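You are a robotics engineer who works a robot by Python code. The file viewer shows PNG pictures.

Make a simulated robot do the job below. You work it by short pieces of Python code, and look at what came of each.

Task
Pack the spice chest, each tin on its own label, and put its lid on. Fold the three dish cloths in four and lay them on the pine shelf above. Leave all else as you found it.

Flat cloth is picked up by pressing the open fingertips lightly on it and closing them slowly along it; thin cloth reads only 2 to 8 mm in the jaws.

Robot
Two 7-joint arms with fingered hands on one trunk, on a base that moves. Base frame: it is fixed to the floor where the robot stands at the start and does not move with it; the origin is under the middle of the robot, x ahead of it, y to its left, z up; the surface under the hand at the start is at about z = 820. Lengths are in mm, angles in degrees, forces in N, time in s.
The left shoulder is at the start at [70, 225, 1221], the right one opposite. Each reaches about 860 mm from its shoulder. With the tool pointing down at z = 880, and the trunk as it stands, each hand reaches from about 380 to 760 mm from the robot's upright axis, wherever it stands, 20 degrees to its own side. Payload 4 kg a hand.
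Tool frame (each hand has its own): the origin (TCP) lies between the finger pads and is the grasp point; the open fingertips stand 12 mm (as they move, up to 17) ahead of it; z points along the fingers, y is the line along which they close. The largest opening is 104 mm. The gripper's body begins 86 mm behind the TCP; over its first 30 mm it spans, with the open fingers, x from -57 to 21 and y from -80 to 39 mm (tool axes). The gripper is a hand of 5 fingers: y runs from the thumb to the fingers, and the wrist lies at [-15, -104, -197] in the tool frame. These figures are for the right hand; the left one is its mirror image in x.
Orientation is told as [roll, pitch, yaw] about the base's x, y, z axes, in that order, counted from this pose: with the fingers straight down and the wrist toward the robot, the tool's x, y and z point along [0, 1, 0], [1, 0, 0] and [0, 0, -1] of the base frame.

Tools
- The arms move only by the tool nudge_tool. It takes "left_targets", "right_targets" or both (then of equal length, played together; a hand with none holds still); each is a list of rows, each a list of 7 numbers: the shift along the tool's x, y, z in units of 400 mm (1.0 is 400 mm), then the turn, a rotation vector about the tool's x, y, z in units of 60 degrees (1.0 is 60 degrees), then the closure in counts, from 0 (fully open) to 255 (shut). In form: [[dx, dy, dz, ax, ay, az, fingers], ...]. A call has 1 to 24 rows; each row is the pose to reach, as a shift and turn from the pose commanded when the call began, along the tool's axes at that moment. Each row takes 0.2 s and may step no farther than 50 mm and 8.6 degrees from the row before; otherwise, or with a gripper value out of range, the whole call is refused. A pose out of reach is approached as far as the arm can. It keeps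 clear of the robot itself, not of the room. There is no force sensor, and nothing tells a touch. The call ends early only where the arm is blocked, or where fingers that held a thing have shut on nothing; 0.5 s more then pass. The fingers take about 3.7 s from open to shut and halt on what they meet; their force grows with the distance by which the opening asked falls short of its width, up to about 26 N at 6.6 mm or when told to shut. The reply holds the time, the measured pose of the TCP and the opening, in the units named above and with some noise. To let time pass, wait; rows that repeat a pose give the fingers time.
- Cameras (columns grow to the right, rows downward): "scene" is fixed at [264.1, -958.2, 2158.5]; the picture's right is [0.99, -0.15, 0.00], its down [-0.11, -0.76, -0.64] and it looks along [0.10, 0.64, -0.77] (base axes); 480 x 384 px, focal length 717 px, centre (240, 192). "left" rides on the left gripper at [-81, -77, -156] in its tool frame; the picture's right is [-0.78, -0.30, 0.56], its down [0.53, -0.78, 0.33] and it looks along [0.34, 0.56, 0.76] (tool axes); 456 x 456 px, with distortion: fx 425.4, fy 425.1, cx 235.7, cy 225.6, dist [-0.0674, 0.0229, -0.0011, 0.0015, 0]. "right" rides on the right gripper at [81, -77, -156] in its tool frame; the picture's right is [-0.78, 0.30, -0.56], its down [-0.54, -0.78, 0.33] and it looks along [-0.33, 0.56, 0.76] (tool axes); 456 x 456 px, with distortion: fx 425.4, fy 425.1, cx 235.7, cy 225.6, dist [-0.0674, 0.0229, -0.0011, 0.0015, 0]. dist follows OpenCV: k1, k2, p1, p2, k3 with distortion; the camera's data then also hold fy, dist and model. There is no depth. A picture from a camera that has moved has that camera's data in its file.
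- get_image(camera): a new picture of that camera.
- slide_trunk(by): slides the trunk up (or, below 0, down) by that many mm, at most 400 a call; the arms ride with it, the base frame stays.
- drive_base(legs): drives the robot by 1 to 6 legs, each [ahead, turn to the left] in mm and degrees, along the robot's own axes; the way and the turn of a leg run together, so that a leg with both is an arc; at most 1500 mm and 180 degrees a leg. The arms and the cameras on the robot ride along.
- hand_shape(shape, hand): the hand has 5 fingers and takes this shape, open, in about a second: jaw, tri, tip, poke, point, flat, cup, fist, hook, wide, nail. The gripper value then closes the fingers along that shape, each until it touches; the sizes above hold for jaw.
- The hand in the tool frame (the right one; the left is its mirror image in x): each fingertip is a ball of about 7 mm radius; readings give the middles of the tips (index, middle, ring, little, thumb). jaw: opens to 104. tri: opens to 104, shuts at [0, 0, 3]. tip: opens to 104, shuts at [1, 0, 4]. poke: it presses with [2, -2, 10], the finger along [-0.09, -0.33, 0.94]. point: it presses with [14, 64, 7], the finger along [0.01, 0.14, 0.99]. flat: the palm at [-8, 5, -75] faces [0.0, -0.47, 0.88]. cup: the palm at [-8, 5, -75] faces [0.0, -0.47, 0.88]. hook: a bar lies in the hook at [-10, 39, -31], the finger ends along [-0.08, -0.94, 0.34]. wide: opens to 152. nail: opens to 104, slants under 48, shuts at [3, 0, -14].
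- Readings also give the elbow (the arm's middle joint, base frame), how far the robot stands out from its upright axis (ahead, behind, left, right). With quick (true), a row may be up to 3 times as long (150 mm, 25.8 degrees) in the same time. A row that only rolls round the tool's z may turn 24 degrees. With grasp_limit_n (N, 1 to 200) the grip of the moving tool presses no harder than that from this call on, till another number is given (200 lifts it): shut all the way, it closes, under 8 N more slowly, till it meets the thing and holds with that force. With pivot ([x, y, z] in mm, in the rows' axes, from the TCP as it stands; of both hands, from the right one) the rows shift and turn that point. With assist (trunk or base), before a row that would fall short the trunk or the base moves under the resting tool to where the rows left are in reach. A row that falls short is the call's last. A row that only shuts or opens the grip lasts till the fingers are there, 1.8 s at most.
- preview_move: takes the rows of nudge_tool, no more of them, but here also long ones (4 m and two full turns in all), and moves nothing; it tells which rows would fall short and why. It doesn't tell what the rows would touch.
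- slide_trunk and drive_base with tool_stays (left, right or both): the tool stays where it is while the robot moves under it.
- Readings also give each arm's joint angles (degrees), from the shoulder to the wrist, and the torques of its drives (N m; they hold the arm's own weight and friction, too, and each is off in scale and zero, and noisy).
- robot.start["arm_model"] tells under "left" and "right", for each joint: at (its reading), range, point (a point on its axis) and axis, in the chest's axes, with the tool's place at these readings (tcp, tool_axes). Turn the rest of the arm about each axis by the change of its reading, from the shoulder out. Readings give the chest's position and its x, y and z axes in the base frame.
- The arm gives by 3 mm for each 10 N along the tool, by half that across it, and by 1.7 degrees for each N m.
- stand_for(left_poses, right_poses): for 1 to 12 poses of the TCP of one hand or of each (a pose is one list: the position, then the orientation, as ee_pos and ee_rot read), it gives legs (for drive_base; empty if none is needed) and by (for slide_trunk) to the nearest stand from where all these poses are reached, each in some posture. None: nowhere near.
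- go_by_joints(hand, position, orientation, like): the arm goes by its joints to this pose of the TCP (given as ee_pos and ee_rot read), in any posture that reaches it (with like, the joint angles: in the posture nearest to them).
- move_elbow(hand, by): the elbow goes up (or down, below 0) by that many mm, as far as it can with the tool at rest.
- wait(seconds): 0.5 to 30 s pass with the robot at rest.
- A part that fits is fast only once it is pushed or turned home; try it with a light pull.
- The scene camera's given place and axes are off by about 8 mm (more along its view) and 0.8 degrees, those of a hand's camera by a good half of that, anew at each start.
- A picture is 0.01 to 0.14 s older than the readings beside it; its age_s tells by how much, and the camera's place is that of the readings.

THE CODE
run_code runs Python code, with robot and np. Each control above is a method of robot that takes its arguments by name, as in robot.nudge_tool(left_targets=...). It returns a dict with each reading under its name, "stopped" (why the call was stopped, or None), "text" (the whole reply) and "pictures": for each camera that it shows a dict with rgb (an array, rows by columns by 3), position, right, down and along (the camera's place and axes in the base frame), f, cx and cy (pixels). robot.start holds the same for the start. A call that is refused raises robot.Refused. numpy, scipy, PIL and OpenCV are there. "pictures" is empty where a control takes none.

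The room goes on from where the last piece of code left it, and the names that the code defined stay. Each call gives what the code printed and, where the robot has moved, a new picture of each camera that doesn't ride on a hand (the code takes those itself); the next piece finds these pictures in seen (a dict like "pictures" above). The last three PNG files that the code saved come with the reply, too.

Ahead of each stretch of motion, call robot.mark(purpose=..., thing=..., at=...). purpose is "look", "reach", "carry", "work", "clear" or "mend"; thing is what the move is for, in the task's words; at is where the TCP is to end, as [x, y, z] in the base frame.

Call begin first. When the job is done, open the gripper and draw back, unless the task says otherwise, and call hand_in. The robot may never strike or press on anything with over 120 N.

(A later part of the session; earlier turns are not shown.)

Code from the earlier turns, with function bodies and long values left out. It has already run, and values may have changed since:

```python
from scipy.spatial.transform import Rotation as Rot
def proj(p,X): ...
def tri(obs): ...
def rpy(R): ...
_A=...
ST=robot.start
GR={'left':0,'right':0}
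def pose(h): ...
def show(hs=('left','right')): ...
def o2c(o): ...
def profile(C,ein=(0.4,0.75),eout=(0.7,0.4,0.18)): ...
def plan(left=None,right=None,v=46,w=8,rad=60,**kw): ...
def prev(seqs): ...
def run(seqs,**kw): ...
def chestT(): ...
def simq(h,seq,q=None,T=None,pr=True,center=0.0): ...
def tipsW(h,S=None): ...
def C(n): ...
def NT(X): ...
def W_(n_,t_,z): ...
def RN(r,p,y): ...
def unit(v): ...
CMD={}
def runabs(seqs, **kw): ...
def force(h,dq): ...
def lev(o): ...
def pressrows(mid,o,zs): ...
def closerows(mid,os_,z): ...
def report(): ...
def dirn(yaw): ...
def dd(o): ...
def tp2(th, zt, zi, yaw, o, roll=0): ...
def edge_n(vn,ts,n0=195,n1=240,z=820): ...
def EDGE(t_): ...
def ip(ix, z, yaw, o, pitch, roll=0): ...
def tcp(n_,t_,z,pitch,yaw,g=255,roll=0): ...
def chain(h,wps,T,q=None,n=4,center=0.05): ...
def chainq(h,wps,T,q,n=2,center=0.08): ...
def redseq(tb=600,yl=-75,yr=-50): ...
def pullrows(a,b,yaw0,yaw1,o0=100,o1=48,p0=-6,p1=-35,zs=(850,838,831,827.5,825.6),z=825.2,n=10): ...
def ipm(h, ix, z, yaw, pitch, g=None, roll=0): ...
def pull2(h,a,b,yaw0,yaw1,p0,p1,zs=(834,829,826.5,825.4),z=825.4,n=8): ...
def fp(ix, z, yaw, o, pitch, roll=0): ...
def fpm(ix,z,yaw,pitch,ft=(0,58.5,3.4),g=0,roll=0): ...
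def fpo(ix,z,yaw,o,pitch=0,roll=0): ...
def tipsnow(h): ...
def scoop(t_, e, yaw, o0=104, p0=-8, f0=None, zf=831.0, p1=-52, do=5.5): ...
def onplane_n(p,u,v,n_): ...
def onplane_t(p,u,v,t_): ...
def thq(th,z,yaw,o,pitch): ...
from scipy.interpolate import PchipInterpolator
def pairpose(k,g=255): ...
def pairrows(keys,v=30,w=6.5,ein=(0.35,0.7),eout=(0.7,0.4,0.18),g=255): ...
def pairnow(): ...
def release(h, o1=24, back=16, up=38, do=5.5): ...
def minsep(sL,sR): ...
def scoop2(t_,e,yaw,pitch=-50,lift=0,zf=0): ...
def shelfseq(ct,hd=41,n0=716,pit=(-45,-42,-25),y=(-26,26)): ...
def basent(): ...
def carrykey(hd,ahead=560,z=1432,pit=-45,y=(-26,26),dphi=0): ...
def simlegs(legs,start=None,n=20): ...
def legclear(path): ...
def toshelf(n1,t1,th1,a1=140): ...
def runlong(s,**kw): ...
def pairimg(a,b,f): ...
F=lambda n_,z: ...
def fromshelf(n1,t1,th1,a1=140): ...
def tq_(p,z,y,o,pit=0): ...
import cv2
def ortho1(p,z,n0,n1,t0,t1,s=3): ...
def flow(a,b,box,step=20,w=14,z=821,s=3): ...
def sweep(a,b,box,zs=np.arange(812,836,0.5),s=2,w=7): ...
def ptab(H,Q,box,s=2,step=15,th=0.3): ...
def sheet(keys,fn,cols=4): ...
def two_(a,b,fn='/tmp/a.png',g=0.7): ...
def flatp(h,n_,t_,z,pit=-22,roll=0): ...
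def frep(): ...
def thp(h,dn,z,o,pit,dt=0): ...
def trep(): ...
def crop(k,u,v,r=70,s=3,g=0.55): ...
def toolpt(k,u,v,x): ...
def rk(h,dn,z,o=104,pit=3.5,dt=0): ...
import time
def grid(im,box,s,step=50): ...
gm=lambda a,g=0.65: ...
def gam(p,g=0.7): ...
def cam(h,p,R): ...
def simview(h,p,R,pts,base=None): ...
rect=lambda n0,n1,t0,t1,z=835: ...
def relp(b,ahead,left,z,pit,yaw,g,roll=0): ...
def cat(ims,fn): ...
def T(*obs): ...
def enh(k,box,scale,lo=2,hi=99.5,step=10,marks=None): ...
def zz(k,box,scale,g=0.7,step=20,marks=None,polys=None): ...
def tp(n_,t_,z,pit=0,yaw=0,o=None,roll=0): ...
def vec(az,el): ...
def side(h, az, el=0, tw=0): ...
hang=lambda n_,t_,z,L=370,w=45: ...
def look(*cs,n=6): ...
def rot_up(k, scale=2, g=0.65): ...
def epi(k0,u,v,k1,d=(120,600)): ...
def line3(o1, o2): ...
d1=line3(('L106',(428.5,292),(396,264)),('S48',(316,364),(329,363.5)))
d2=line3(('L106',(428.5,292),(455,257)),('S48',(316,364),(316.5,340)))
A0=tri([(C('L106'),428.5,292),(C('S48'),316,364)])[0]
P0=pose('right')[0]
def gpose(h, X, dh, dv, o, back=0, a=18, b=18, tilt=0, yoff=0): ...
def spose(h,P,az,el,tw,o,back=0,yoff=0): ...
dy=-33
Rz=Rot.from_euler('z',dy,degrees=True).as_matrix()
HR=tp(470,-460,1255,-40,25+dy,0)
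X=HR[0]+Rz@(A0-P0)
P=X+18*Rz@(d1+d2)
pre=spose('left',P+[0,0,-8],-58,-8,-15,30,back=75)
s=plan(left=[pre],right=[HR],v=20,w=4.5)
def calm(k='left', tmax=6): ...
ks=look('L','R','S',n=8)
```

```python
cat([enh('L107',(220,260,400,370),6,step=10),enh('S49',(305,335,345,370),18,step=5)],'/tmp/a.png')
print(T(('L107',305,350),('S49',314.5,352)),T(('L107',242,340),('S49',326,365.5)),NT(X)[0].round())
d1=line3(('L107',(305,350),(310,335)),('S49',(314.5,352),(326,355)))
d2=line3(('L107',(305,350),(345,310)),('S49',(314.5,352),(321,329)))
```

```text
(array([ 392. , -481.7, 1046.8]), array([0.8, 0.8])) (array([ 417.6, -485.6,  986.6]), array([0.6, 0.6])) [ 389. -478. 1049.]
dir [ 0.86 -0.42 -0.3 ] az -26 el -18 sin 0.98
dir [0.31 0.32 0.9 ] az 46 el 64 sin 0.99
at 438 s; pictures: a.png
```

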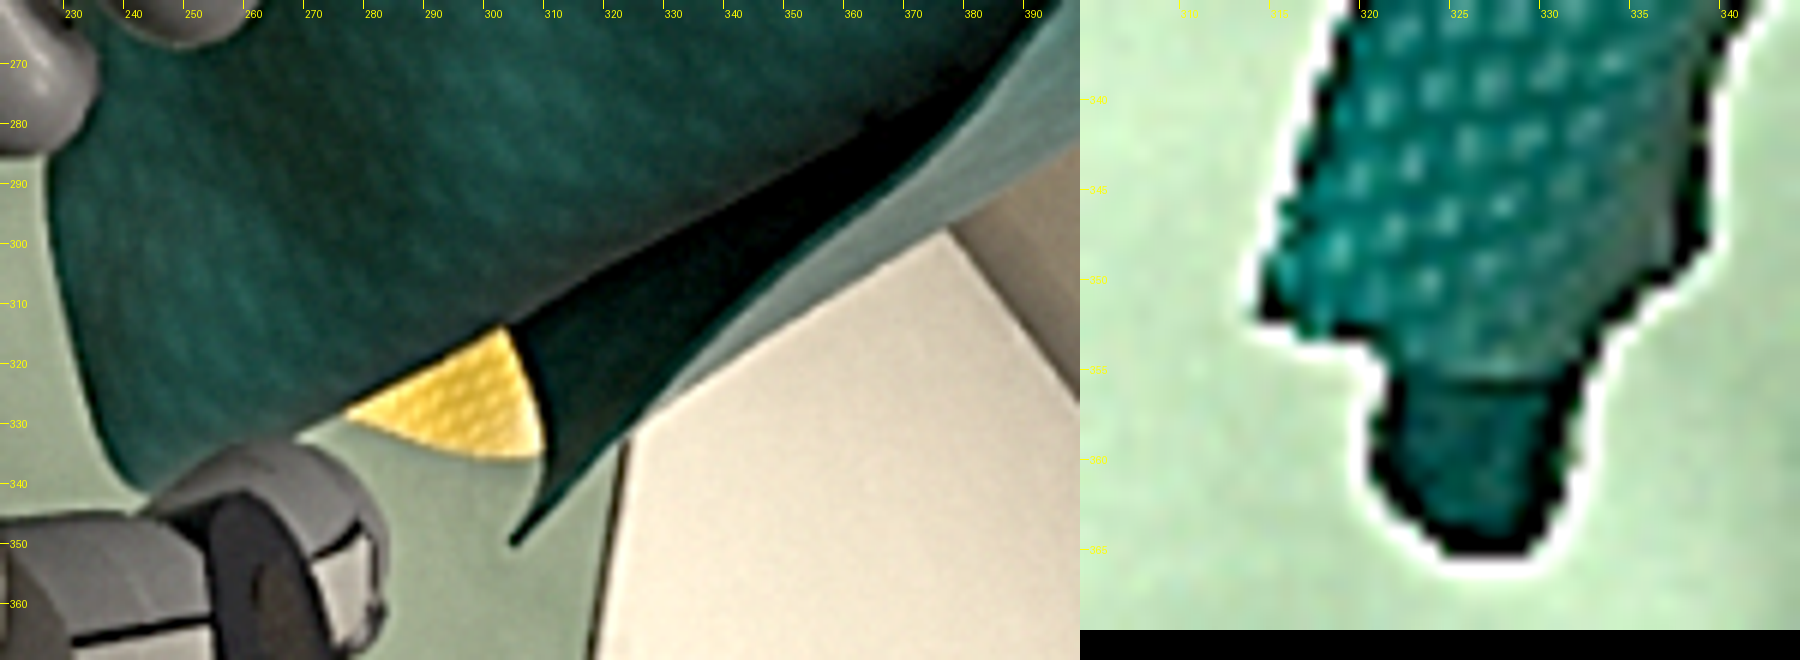

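```python
A1=tri([(C('L107'),305,350),(C('S49'),314.5,352)])[0]; P=A1+16*d1+19*d2; print(NT(P).round(1))
ori=(-48,-10,-18)
R=side('left',*ori); print('A in tool',(R.T@(A1-P)).round(1),'hems',(R.T@d1).round(2),(R.T@d2).round(2))
s=plan(left=[spose('left',P,*ori,30,back=42,yoff=7)+(25,),spose('left',P,*ori,28,yoff=6)],v=20,w=5); print(len(s['left']),prev(s))
robot.mark(purpose='reach',thing='teal dish cloth',at=P.tolist())
run(s); CMD['left']=s['left'][-1][:2]
ks=look('L','S',n=5); cat([enh(ks[0],(180,220,360,400),5,step=10),enh(ks[1],(290,310,370,384),11,step=5)],'/tmp/a.png')
```

```text
[[ 411.6 -482.4 1059. ]]
A in tool [ 18.   -9.  -11.2] hems [0.03 0.38 0.92] [-0.97  0.15 -0.19]
7 every row is in reach
['L108', 'S50']
at 440 s; pictures: scene, a.png
```

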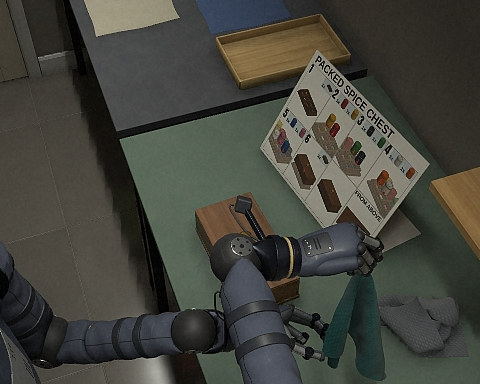

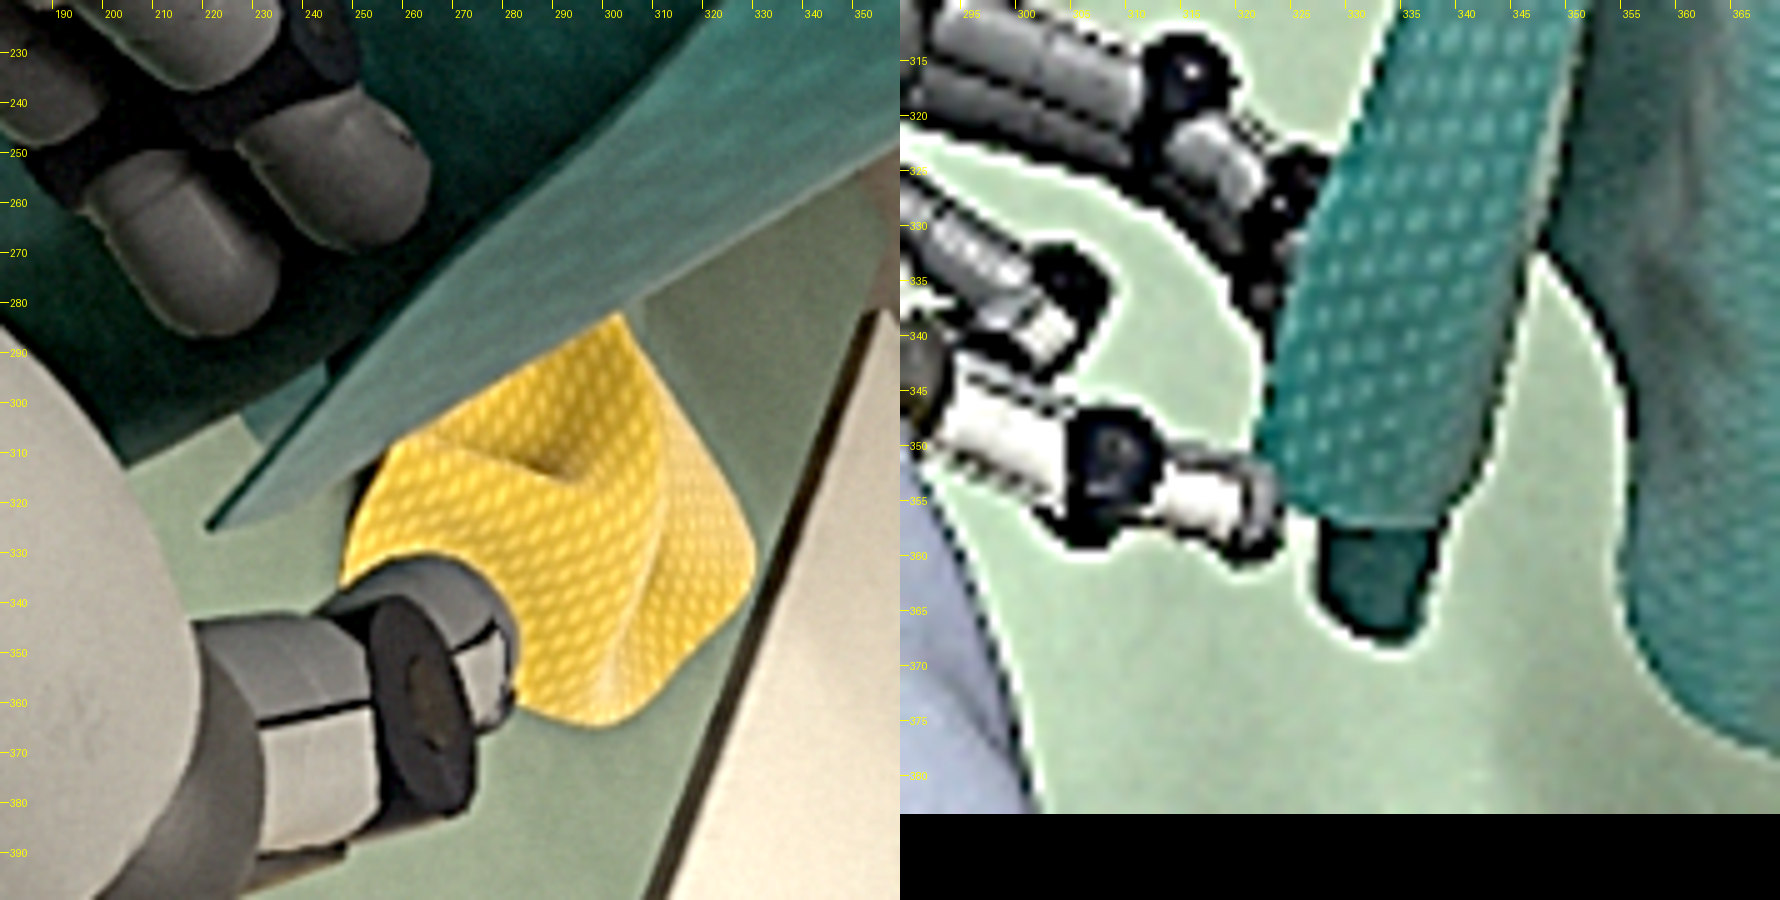

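```python
p_,R=pose('left')
for s_ in [(321.5,353.5),(322,355),(323,355.5)]:
    X,e=tri([(C('L108'),221,325),(C('S50'),*s_)]); print(s_,(R.T@(X-p_)).round(1),np.round(e,1))
print(ST['left_fingertips']); print(proj(C('L108'),tipsW('left',ST)[[0,1,4]]).round(),proj(C('S50'),tipsW('left',ST)[[0,1,4]]).round())
d1=line3(('L108',(221,325),(257,308)),('S50',(322,354.5),(334,357.5)))
d2=line3(('L108',(221,325),(270,268)),('S50',(322,354.5),(325,333))); print((R.T@d1).round(2),(R.T@d2).round(2))
```

```text
(321.5, 353.5) [17.8 -0.6  3.9] [0.3 0.3]
(322, 355) [19.6 -0.2  5.9] [0.4 0.4]
(323, 355.5) [20.7  0.8  7.8] [0.3 0.3]
[[-8.0, 21.2, 4.1], [9.5, 22.2, 3.9], [24.7, -7.0, -55.8], [35.5, -7.6, -62.1], [-0.2, -22.5, 2.5]]
[[250. 258.]
 [221. 274.]
 [266. 351.]] [[331. 336.]
 [327. 342.]
 [320. 355.]]
dir [ 0.86 -0.42 -0.29] az -26 el -17 sin 0.61
dir [0.21 0.38 0.9 ] az 61 el 64 sin 0.92
[0.01 0.39 0.92] [-0.95  0.12 -0.3 ]
at 440 s; pictures: none, as the robot has not moved
```

```python
p0_,R=CMD['left']
rows=[(p0_+R@[0,y,z],R,o2c(o)) for y,z,o in [(-2,1,23),(-4,3,18),(-4,6,14),(-3,7,10),(-1.5,7,5),(0,7,0),(0,7,0)]]
runabs({'left':rows},grasp_limit_n=14); print(ST['left_opening'],ST['left_fingertips'])
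ks=look('L','S',n=5); cat([enh(ks[0],(180,220,360,400),5,step=10),enh(ks[1],(290,310,370,384),11,step=5)],'/tmp/a.png')
```

```text
0.0 [[-10.2, 1.5, 3.9], [8.4, 2.8, 5.1], [24.4, -7.0, -55.4], [37.0, -8.3, -61.7], [0.1, -8.9, 5.6]]
['L109', 'S51']
at 444 s; pictures: scene, a.png
```

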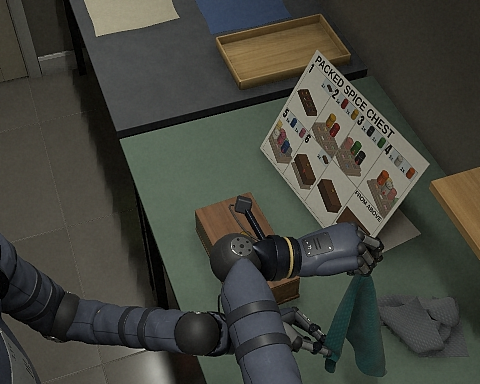

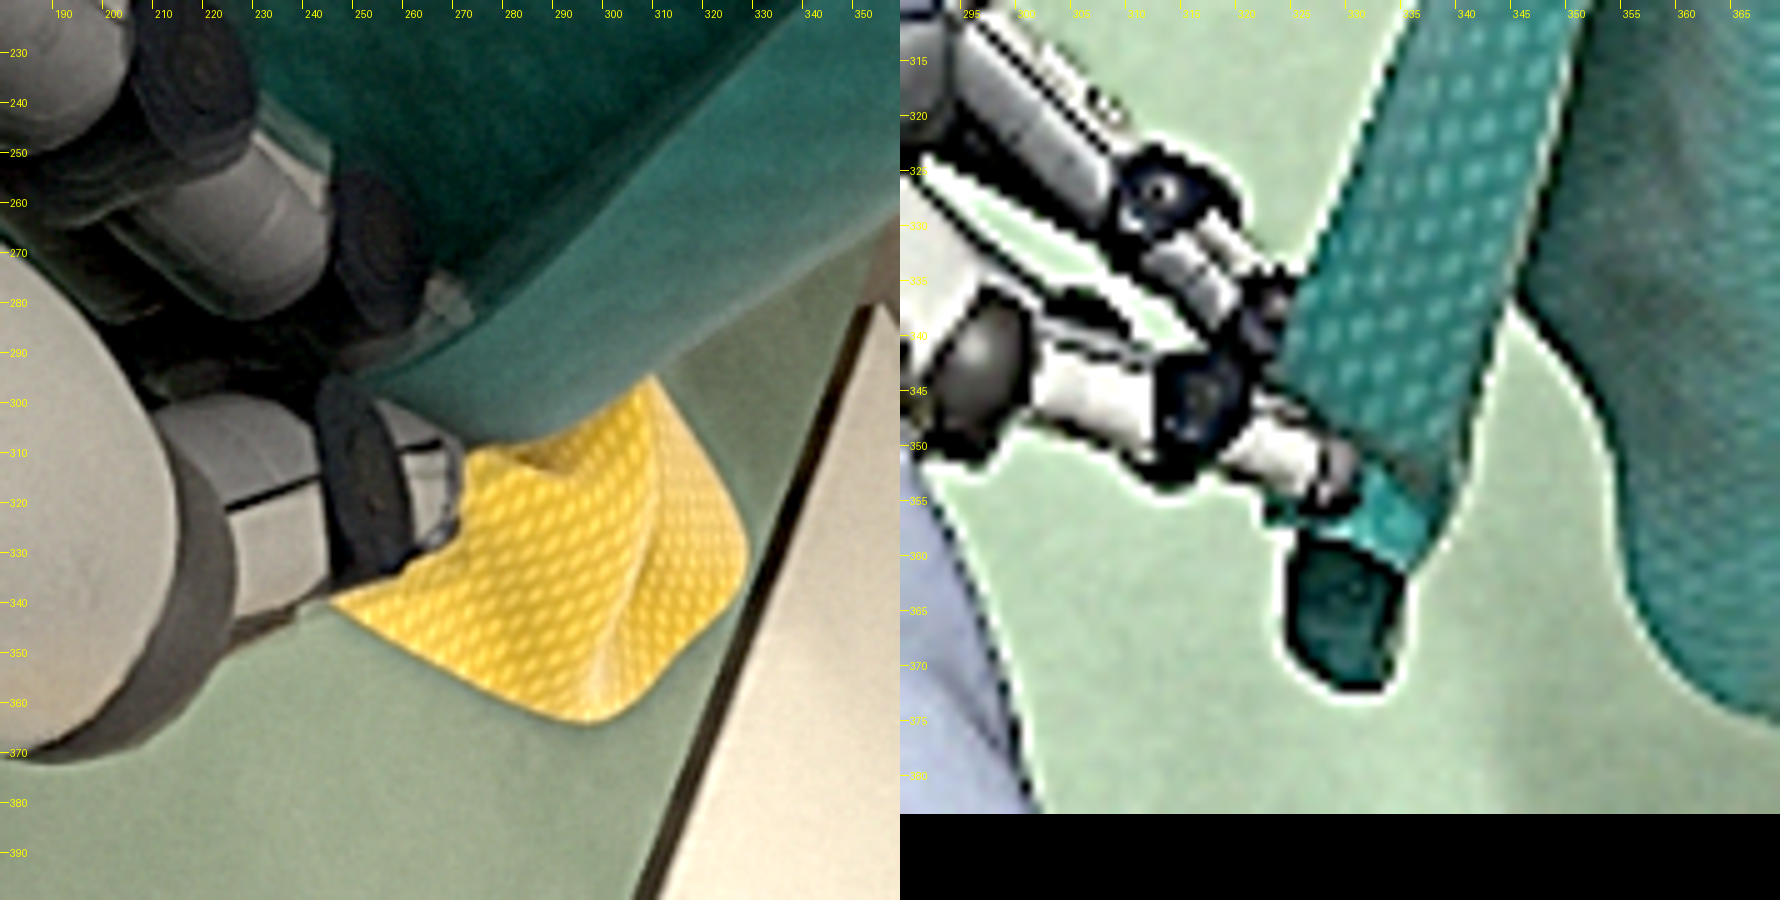

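```python
def pin(h,p,R): return p+R@[0,-1.5,4.]
def gaps(s): return [round(np.linalg.norm(pin('left',*a[:2])-pin('right',*b[:2]))) for a,b in zip(s['left'],s['right'])]
def rmix(Ra,Rb,f): return Rot.from_rotvec(Rot.from_matrix(Rb@Ra.T).as_rotvec()*f).as_matrix()@Ra
def keyrows(keys,v=36,w=7.5,ein=(0.35,0.7),eout=(0.7,0.4,0.18),gv=15):
    # keys: {hand:[(p,R,g),...]} of equal length, first = now; the hands pass their keys together
    from scipy.spatial.transform import RotationSpline
    hs=list(keys); N=len(keys[hs[0]])
    d=lambda a,b:max(np.linalg.norm(a[0]-b[0])/v,np.degrees(Rot.from_matrix(a[1]@b[1].T).magnitude())/w,abs(a[2]-b[2])/gv)
    L=np.r_[0,np.cumsum([max(max(d(keys[h][i],keys[h][i+1]) for h in hs),1e-2) for i in range(N-1)])]
    F={}
    for h in hs:
        q=Rot.from_matrix([k[1] for k in keys[h]]).as_quat()
        for i in range(1,N):
            if q[i]@q[i-1]<0: q[i]*=-1
        F[h]=PchipInterpolator(L,np.c_[[k[0] for k in keys[h]],q,[k[2] for k in keys[h]]])
    def at(u): return {h:(lambda x:(x[:3],Rot.from_quat(x[3:7]).as_matrix(),float(x[7])))(F[h](u)) for h in hs}
    U=np.linspace(0,L[-1],160); Ps=[at(u) for u in U]; c=np.r_[0,np.cumsum([max(d(a[h],b[h]) for h in hs)+1e-9 for a,b in zip(Ps[:-1],Ps[1:])])]
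    out=[at(u) for u in np.interp(profile(c[-1],ein,eout)*c[-1],c,U)]
    return {h:[o[h] for o in out] for h in hs}
now=lambda h:(*pose(h),GR[h])
HL=tp(450,-460,1275,-40,-25,0); VR=(W_(325,-580,1040),side('right',70,-3),o2c(32))
K={'left':[now('left'),(W_(415,-410,1165),rmix(pose('left')[1],HL[1],0.5),255),(W_(438,-418,1250),HL[1],255),(W_(444,-432,1266),HL[1],255),HL],
   'right':[now('right'),tp(455,-560,1245,-40,15,0),(W_(420,-585,1170),rmix(RN(0,-40,25),VR[1],0.35),255),(W_(400,-600,1130),rmix(RN(0,-40,25),VR[1],0.55),o2c(22)),VR]}
s=keyrows(K); print(len(s['left']),minsep(s['left'],s['right']),gaps(s),[round(x[2]) for x in s['right']]); print(prev(s))
for h in K: _=simq(h,s[h][::5]+s[h][-1:])
```

```text
26 [90, 70, 50, 45, 51, 63, 73, 77, 79, 82, 86, 93, 102, 116, 138, 158, 167, 175, 183, 194, 206, 220, 235, 246, 252, 255] [196, 184, 173, 167, 166, 169, 171, 171, 168, 164, 161, 160, 162, 167, 180, 195, 203, 209, 217, 227, 239, 253, 267, 278, 285, 288] [255, 255, 255, 255, 255, 255, 255, 255, 255, 255, 255, 255, 255, 255, 255, 245, 230, 215, 201, 192, 186, 181, 178, 177, 177, 177]
every row is in reach
[ 493. -397. 1065.] [-79.  15.  55.] q [ 16.   9. -37. 111. -19. -55. 130.] elb [  35. -215.  989.] wr [ 278. -361. 1116.] 0.0
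[ 485. -333. 1137.] [-62. -13.  42.] q [ 31.  31. -40. 121.  -0. -57. 106.] elb [  67.  -89. 1059.] wr [ 275. -278. 1191.] 0.0
[ 491. -325. 1203.] [-32. -35.  17.] q [ 53.  40. -51. 121.  15. -59.  78.] elb [ 113.  -37. 1152.] wr [ 288. -263. 1273.] 0.0
[ 512. -331. 1256.] [ -0. -40. -14.] q [ 71.  41. -60. 115.  29. -56.  52.] elb [ 148.  -30. 1226.] wr [ 315. -265. 1340.] 0.0
[ 522. -351. 1271.] [ -0. -40. -14.] q [ 74.  36. -60. 113.  29. -58.  51.] elb [ 169.  -47. 1233.] wr [ 326. -286. 1356.] 0.0
[ 528. -367. 1275.] [ -0. -40. -14.] q [ 75.  33. -61. 111.  28. -60.  52.] elb [ 182.  -60. 1235.] wr [ 332. -302. 1359.] 0.0
[ 528. -367. 1275.] [ -0. -40. -14.] q [ 75.  33. -61. 111.  28. -60.  52.] elb [ 182.  -60. 1235.] wr [ 332. -302. 1359.] 0.0
[ 549. -370. 1255.] [ -1. -40.   5.] q [ 91.  13. -84.  98.  14. -93.  84.] elb [ 358. -709. 1305.] wr [ 344. -401. 1339.] 0.0
[ 552. -445. 1249.] [ -3. -40.  25.] q [ 89.  37. -83. 113.  19. -68.  75.] elb [ 334. -843. 1298.] wr [ 366. -536. 1335.] 0.0
[ 545. -479. 1225.] [ 12. -39.  21.] q [ 82.  48. -80. 117.  19. -52.  80.] elb [ 302. -901. 1272.] wr [ 377. -602. 1306.] 0.0
[ 518. -502. 1158.] [ 43. -32.   8.] q [ 61.  58. -71. 118.   9. -29. 104.] elb [ 248. -950. 1214.] wr [ 380. -669. 1217.] 0.0
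[ 481. -514. 1095.] [ 69. -16.  -5.] q [ 28.  55. -50. 117. -12. -19. 133.] elb [ 183. -955. 1130.] wr [ 349. -692. 1121.] 0.0
[ 428. -509. 1040.] [87.  0. -9.] q [  0.  41. -31. 115. -24.  -7. 147.] elb [  86. -918. 1044.] wr [ 294. -687. 1035.] 0.0
[ 428. -509. 1040.] [87.  0. -9.] q [  0.  41. -31. 115. -24.  -7. 147.] elb [  86. -918. 1044.] wr [ 294. -687. 1035.] 0.0
at 444 s; pictures: scene
```

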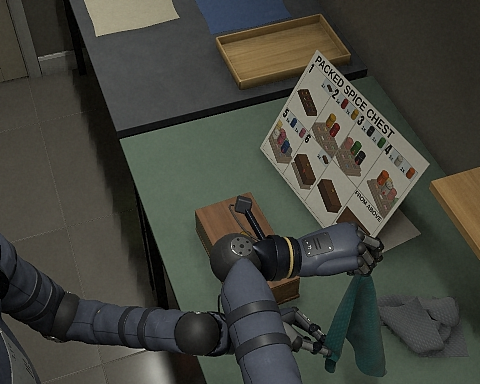

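```python
gs=[x[2] for x in s['right']]; gs=gs[2:]+gs[-1:]*2; s['right']=[(p,R,g) for (p,R,_),g in zip(s['right'],gs)]
robot.mark(purpose='work',thing='teal dish cloth',at=HL[0].tolist())
run(s); show(); calm('right')
ks=look('L','R','S',n=8); cat([zz(ks[0],(0,0,456,456),2,0.55,step=40),zz(ks[1],(0,0,456,456),2,0.55,step=40)],'/tmp/a.png'); cat([enh(ks[2],(270,240,400,384),6),rot_up(ks[1],2,0.55)[100:1100,0:1000]],'/tmp/b.png')
```

```text
left [528.9, -366.9, 1274.7] [0.2, -39.7, -13.9] open 0.0 q [75, 33, -61, 111, 28, -60, 52] elb [182.0, -60.0, 1237.0]
right [428.2, -508.5, 1039.6] [87.3, -0.3, -9.2] open 32.5 q [-1, 39, -29, 115, -19, -6, 140] elb [81.0, -913.0, 1040.0]
base [-83.8, -511.2, 11.2] chest [-84.3, -511.1, 1301.2] t 449.9
['L110', 'R96', 'S52']
at 458 s; pictures: scene, a.png, b.png
```

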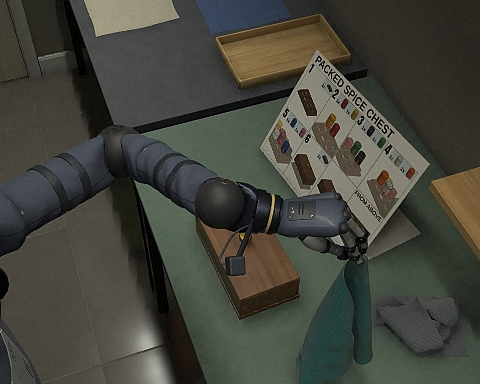

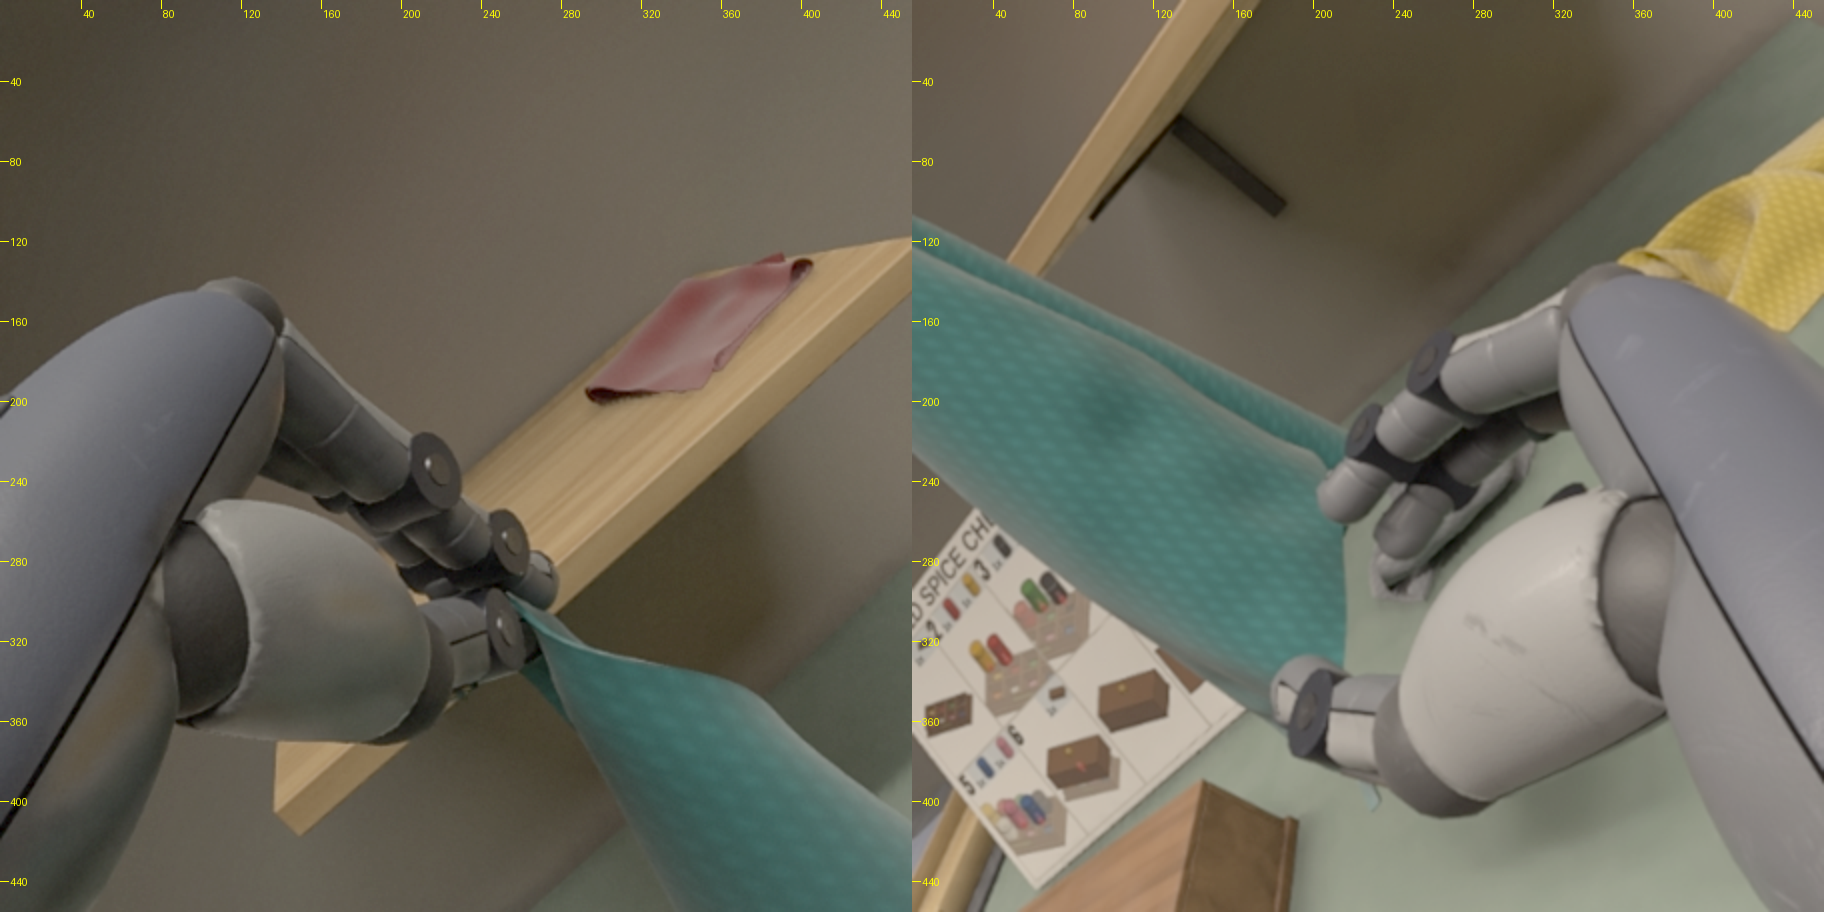

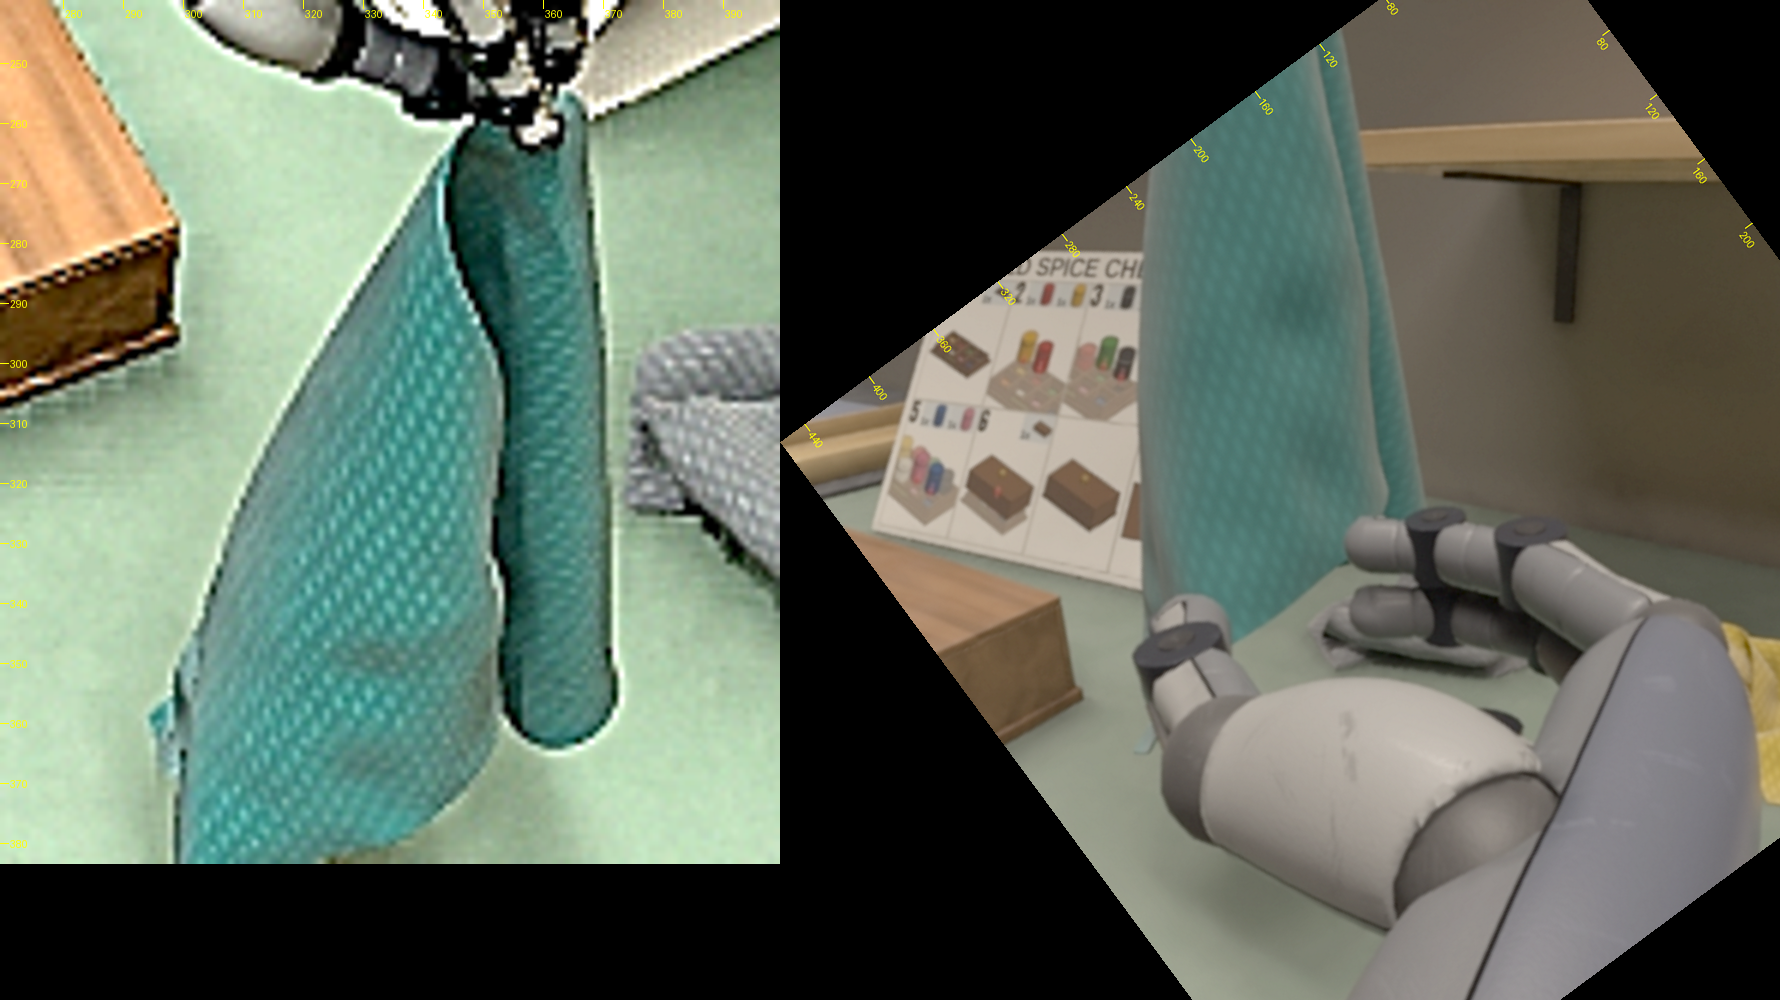

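```python
print(T(('R96',200,228),('S52',352,355)),T(('R96',214,300),('S52',325,381)),T(('R96',213,213),('S52',370,355)),T(('R96',231,400),('S52',294.5,359)))
HL=tp(445,-450,1275,-40,-82,0); VR=(W_(365,-590,1045),side('right',88,-8),o2c(32))
s=keyrows({'left':[now('left'),HL],'right':[now('right'),VR]},w=5.5,v=25); print(len(s['left']),prev(s))
for h in s: _=simq(h,s[h][-1:])
print(proj(cam('right',*VR[:2]),[W_(430,-490,1030),W_(445,-450,930)]).round())
```

```text
(array([ 462.1, -498. , 1013.8]), array([3.8, 3.8])) (array([ 398.7, -510.9,  992.7]), array([4.9, 4.9])) (array([ 493.9, -500.9, 1003.4]), array([0.1, 0.1])) (array([ 392.2, -415.9,  898. ]), array([1.4, 1.4]))
14 every row is in reach
[ 522. -358. 1275.] [  0. -40. -71.] q [ 77.  31. -55.  71. 128. -60. -54.] elb [ 193.  -70. 1248.] wr [ 469. -158. 1359.] 0.0
[ 469. -511. 1045.] [82.  0.  9.] q [ 32.  54. -57. 100.  -8.  11. 148.] elb [ 194. -947. 1130.] wr [ 397. -722. 1058.] 0.0
[[171. 250.]
 [236. 308.]]
at 458 s; pictures: scene
```

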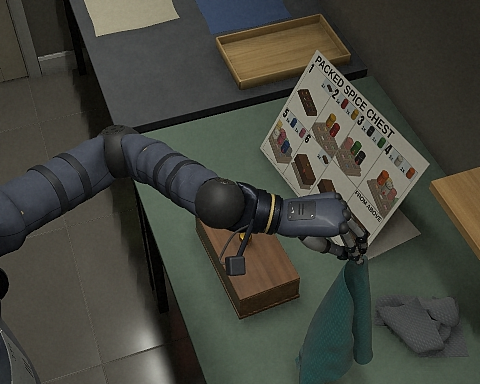

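```python
robot.mark(purpose='work',thing='teal dish cloth',at=HL[0].tolist())
run(s); calm('right')
ks=look('L','R','S',n=8); cat([zz(ks[0],(0,0,456,456),2,0.55,step=40),zz(ks[1],(0,0,456,456),2,0.55,step=40)],'/tmp/a.png'); cat([enh(ks[2],(270,240,400,384),6),enh(ks[1],(60,140,300,380),4,step=20)],'/tmp/b.png')
```

```text
['L111', 'R97', 'S53']
at 462 s; pictures: scene, a.png, b.png
```

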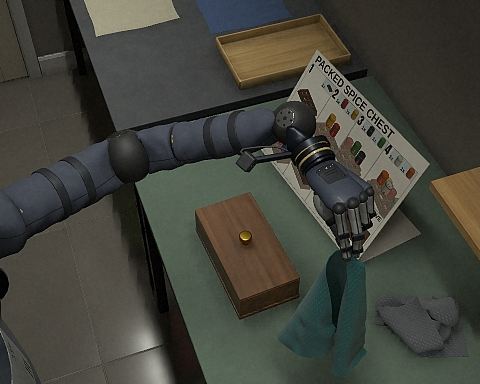

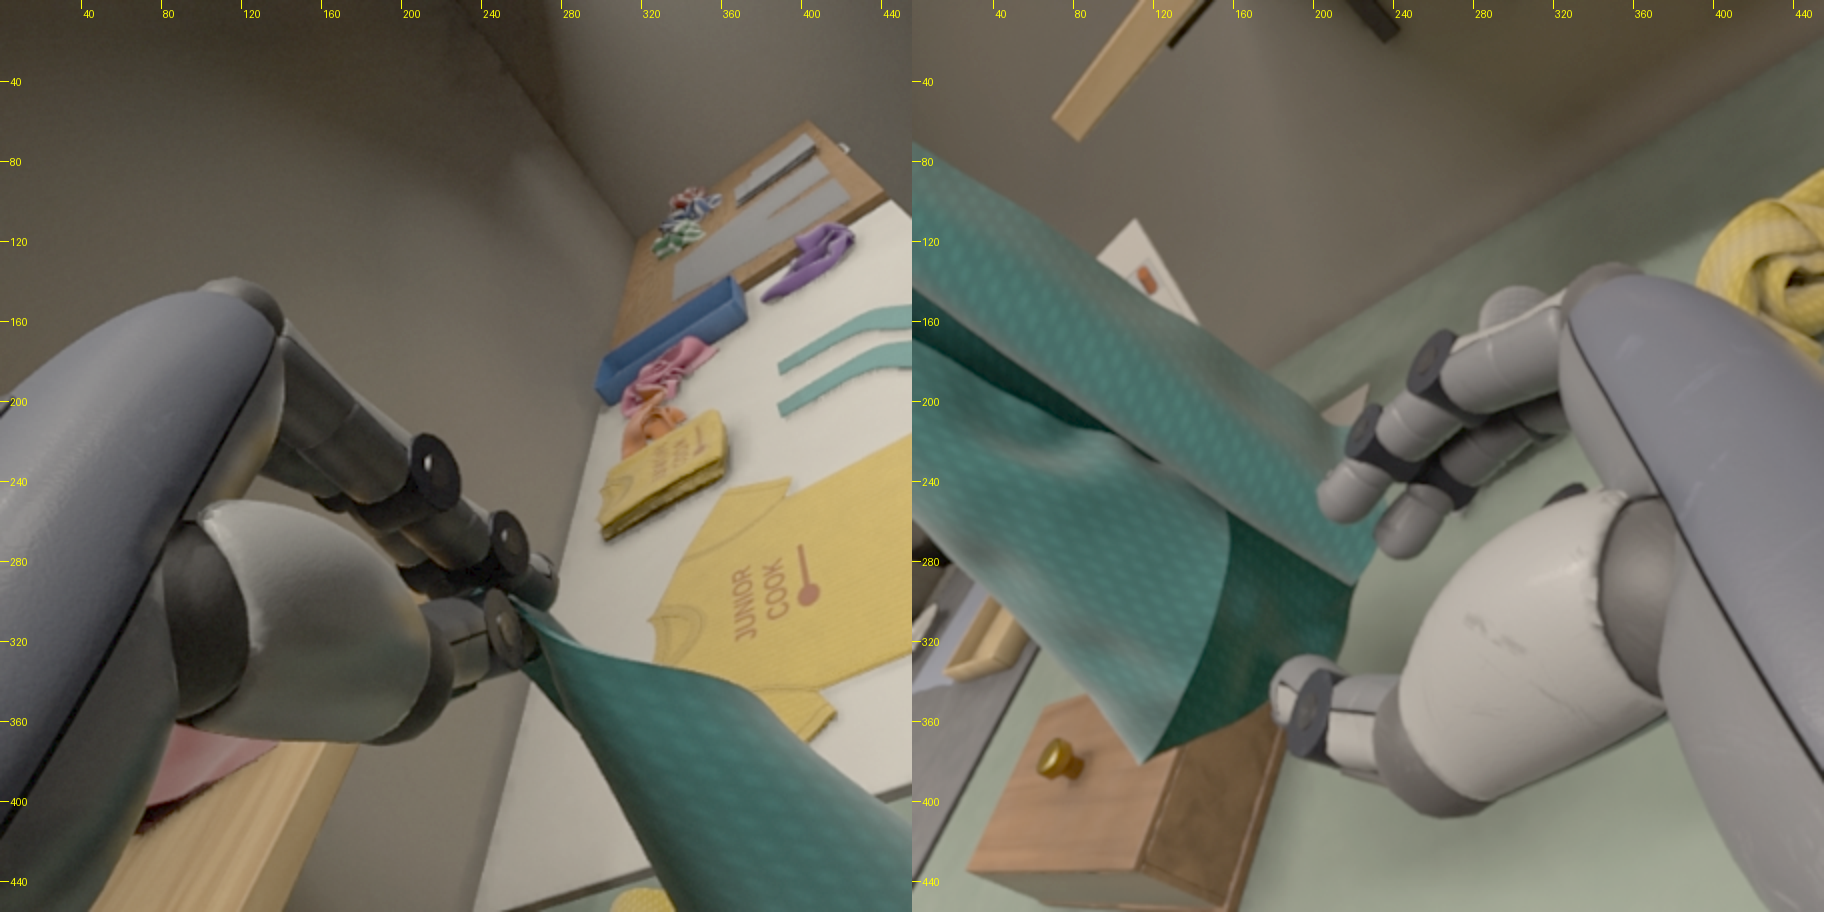

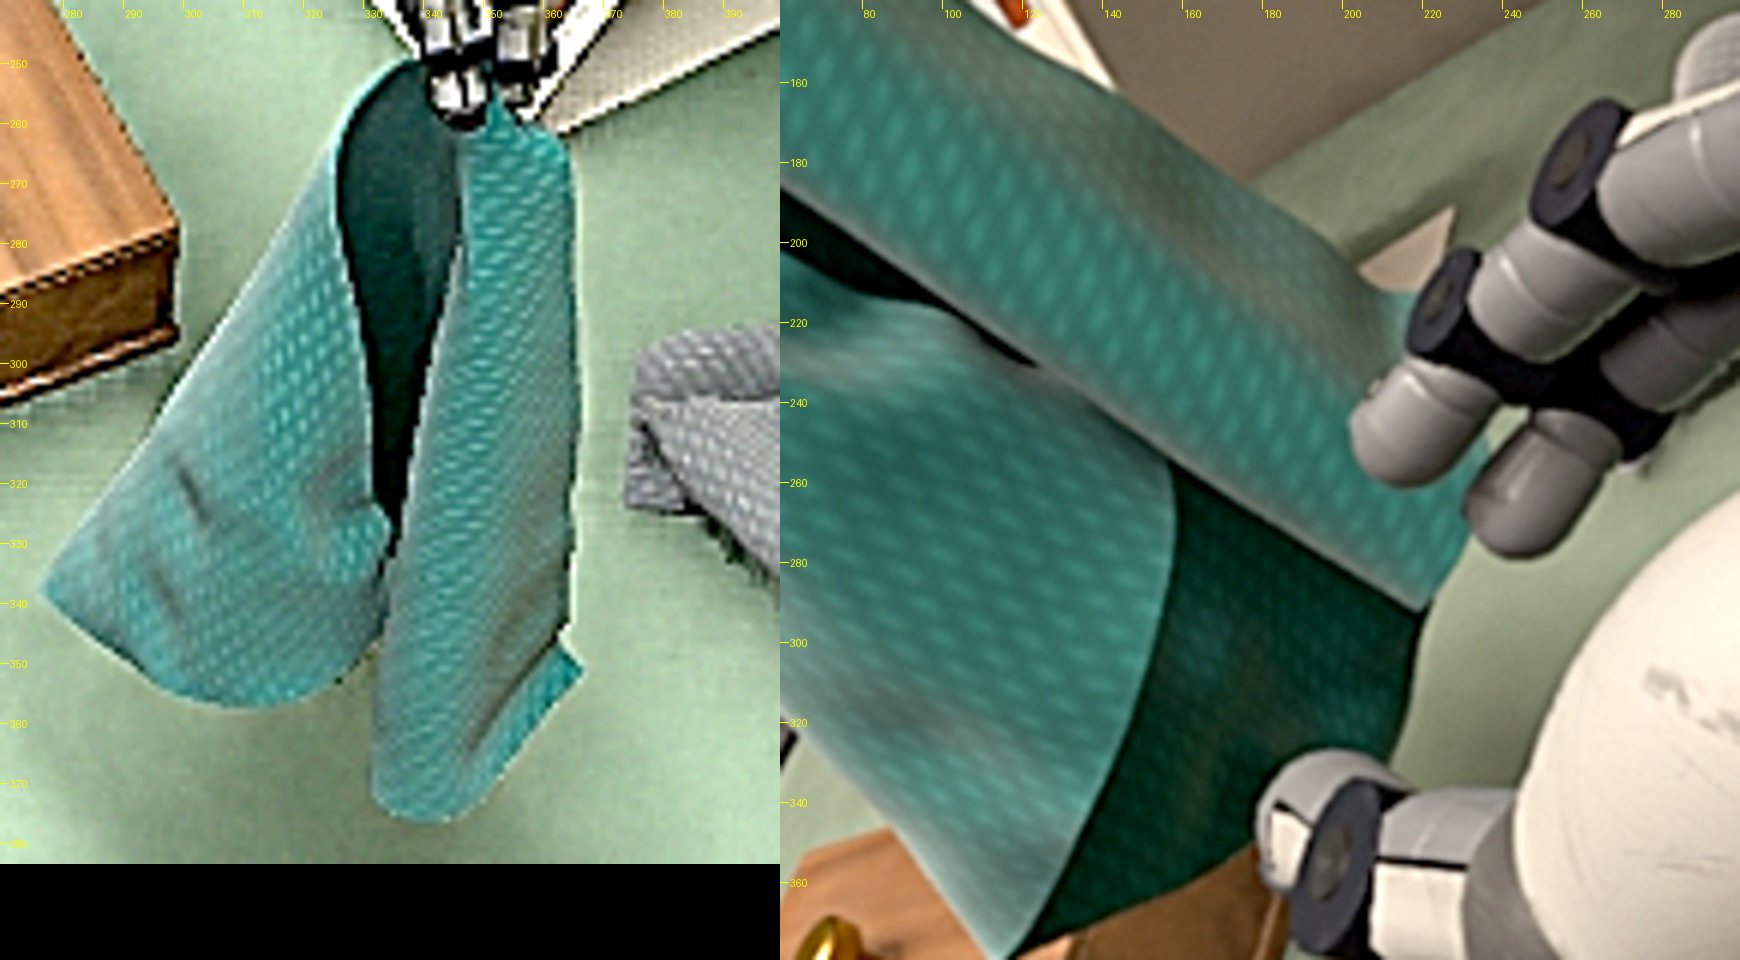

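```python
print('panel tip',T(('R97',115,381),('S53',276,338)),'tube',T(('R97',220,293),('S53',337,376)),'E?',T(('R97',216,212),('S53',365,351)),'hem',T(('R97',100,217),('S53',331,323)))
for n_,t_,z,pit,yaw in [(420,-440,1275,-20,-120),(400,-420,1275,-15,-130),(380,-420,1275,-10,-140),(400,-400,1275,-25,-125)]:
    HL=tp(n_,t_,z,pit,yaw,0); s=keyrows({'left':[now('left'),HL]}); print(n_,t_,pit,yaw,prev(s)[:150]); _=simq('left',s['left'],pr=False); print(_[-1][0].round(),NT(_[-1][1][[3,5]]).round().tolist(),round(_[-1][2]))
for az in (90,105,120):
    chain('right',[('now',now('right')),('g',spose('right',W_(385,-470,1050),az,-8,0,20))],chestT(),center=0.0)
```

```text
panel tip (array([ 353.3, -406.5,  989.3]), array([0.6, 0.6])) tube (array([ 421.1, -508.9,  988.5]), array([6., 6.])) E? (array([ 487. , -490.3, 1005.1]), array([1.8, 1.8])) hem (array([ 434.8, -456.4, 1076.1]), array([3.7, 3.7]))
420 -440 -20 -120 every row is in reach
[  97.    2.  -60.   16.  123. -114.  -87.] [[216.0, -262.0, 1354.0], [516.0, -304.0, 1425.0]] 0
400 -420 -15 -130 every row is in reach
[ 105.    5. -103.   21.  159. -115.  -98.] [[210.0, -250.0, 1382.0], [509.0, -313.0, 1439.0]] 0
380 -420 -10 -140 every row is in reach
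[ 110.    5. -114.   30.  164. -115. -105.] [[203.0, -246.0, 1406.0], [495.0, -343.0, 1451.0]] 0
400 -400 -25 -125 every row is in reach
[  97.   11.  -78.   25.  146. -115.  -89.] [[214.0, -214.0, 1348.0], [514.0, -263.0, 1410.0]] 0
r now      [ 366. -590. 1045.] q [32, 54, -57, 100, -10, 11, 150] marg 22 elb [  14. -966. 1130.] wr [ 255. -784. 1058.]  0 0
r g        [ 385. -473. 1050.] q [43, 39, -68, 96, -12, 0, 151] marg 21 elb [  80. -904. 1110.] wr [ 281. -671. 1063.]  0 0
r now      [ 366. -590. 1045.] q [32, 54, -57, 100, -10, 11, 150] marg 22 elb [  14. -966. 1130.] wr [ 255. -784. 1058.]  0 0
r g        [ 386. -473. 1050.] q [53, 37, -76, 84, -14, 22, 158] marg 14 elb [ 114. -895. 1140.] wr [ 336. -691. 1063.]  0 0
r now      [ 366. -590. 1045.] q [32, 54, -57, 100, -10, 11, 150] marg 22 elb [  14. -966. 1130.] wr [ 255. -784. 1058.]  0 0
r g        [ 387. -473. 1050.] q [59, 31, -79, 67, -16, 46, 160] marg 12 elb [ 147. -860. 1153.] wr [ 395. -696. 1063.]  0 0
at 462 s; pictures: scene
```

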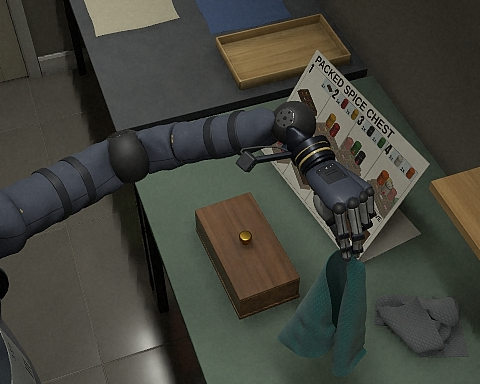

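```python
for n_,t_,z,pit,yaw in [(330,-440,1275,-30,-115),(310,-420,1275,-30,-125),(310,-440,1250,-35,-115),(300,-400,1250,-35,-125)]:
    HL=tp(n_,t_,z,pit,yaw,0); s=keyrows({'left':[now('left'),HL]}); _=simq('left',s['left'],pr=False); print(n_,t_,z,pit,yaw,prev(s)[:60],_[-1][0].round(),NT(_[-1][1][[3,5]]).round().tolist(),round(_[-1][2]))
for az,tw in ((125,0),(140,0),(140,15),(150,15)):
    s=keyrows({'right':[now('right'),spose('right',W_(325,-470,1020),az,-8,tw,20)]}); _=simq('right',s['right'],pr=False); print(az,tw,prev(s)[:60],_[-1][0].round(),NT(_[-1][1][[3,5]]).round().tolist(),round(_[-1][2]))
```

```text
330 -440 1275 -30 -115 every row is in reach [ 80.  27. -53.  72. 133. -91. -61.] [[188.0, -124.0, 1259.0], [424.0, -275.0, 1394.0]] 0
310 -420 1275 -30 -125 every row is in reach [  80.   26.  -52.   69.  137. -100.  -65.] [[190.0, -130.0, 1260.0], [431.0, -274.0, 1394.0]] 0
310 -440 1250 -35 -115 every row is in reach [ 73.  30. -51.  79. 135. -87. -62.] [[173.0, -107.0, 1226.0], [408.0, -266.0, 1352.0]] 0
300 -400 1250 -35 -125 every row is in reach [  74.   30.  -50.   73.  140. -100.  -67.] [[175.0, -109.0, 1231.0], [426.0, -246.0, 1352.0]] 0
125 0 every row is in reach [ 53.  34. -79.  74. -19.  46. 157.] [[124.0, -877.0, 1134.0], [355.0, -695.0, 1033.0]] 0
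140 0 every row is in reach [ 59.  24. -81.  55. -21.  68. 157.] [[160.0, -823.0, 1143.0], [412.0, -679.0, 1033.0]] 0
140 15 every row is in reach [ 54.  18. -73.  46. -21.  78. 143.] [[156.0, -794.0, 1120.0], [419.0, -676.0, 1007.0]] 0
150 15 every row is in reach [ 60.   5. -75.  21. -23.  98. 139.] [[180.0, -721.0, 1139.0], [454.0, -656.0, 1007.0]] 0
at 462 s; pictures: scene
```

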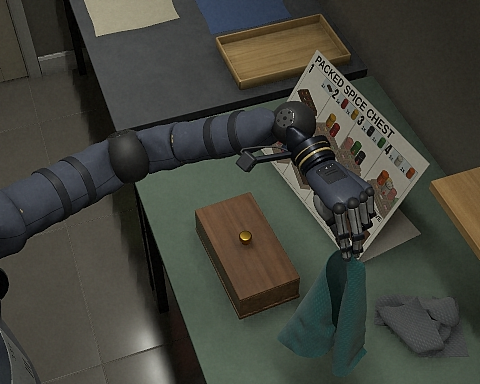

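```python
HL=tp(310,-425,1275,-38,-125,0); VR=spose('right',W_(306,-470,1022),122,-8,0,32,back=95)
s=keyrows({'left':[now('left'),HL],'right':[now('right'),VR]},w=5,v=20); print(len(s['left']),prev(s),NT(VR[0]).round())
robot.mark(purpose='reach',thing='teal dish cloth',at=W_(306,-470,1022).tolist())
run(s); show(); calm('right')
ks=look('R','S',n=8); cat([zz(ks[0],(0,0,456,456),2,0.55,step=40),enh(ks[1],(190,240,330,384),6)],'/tmp/a.png')
```

```text
12 every row is in reach [[ 358. -553. 1036.]]
left [383.9, -359.9, 1275.2] [-0.3, -38.2, -114.0] open 0.0 q [76, 25, -50, 68, 142, -99, -66] elb [210.0, -94.0, 1242.0]
right [455.0, -475.8, 1036.2] [82.1, -0.1, 43.0] open 32.5 q [53, 40, -74, 70, -19, 55, 159] elb [278.0, -869.0, 1146.0]
base [-83.8, -511.2, 11.2] chest [-84.3, -511.2, 1300.9] t 464.9
['R98', 'S54']
at 468 s; pictures: scene, a.png
```

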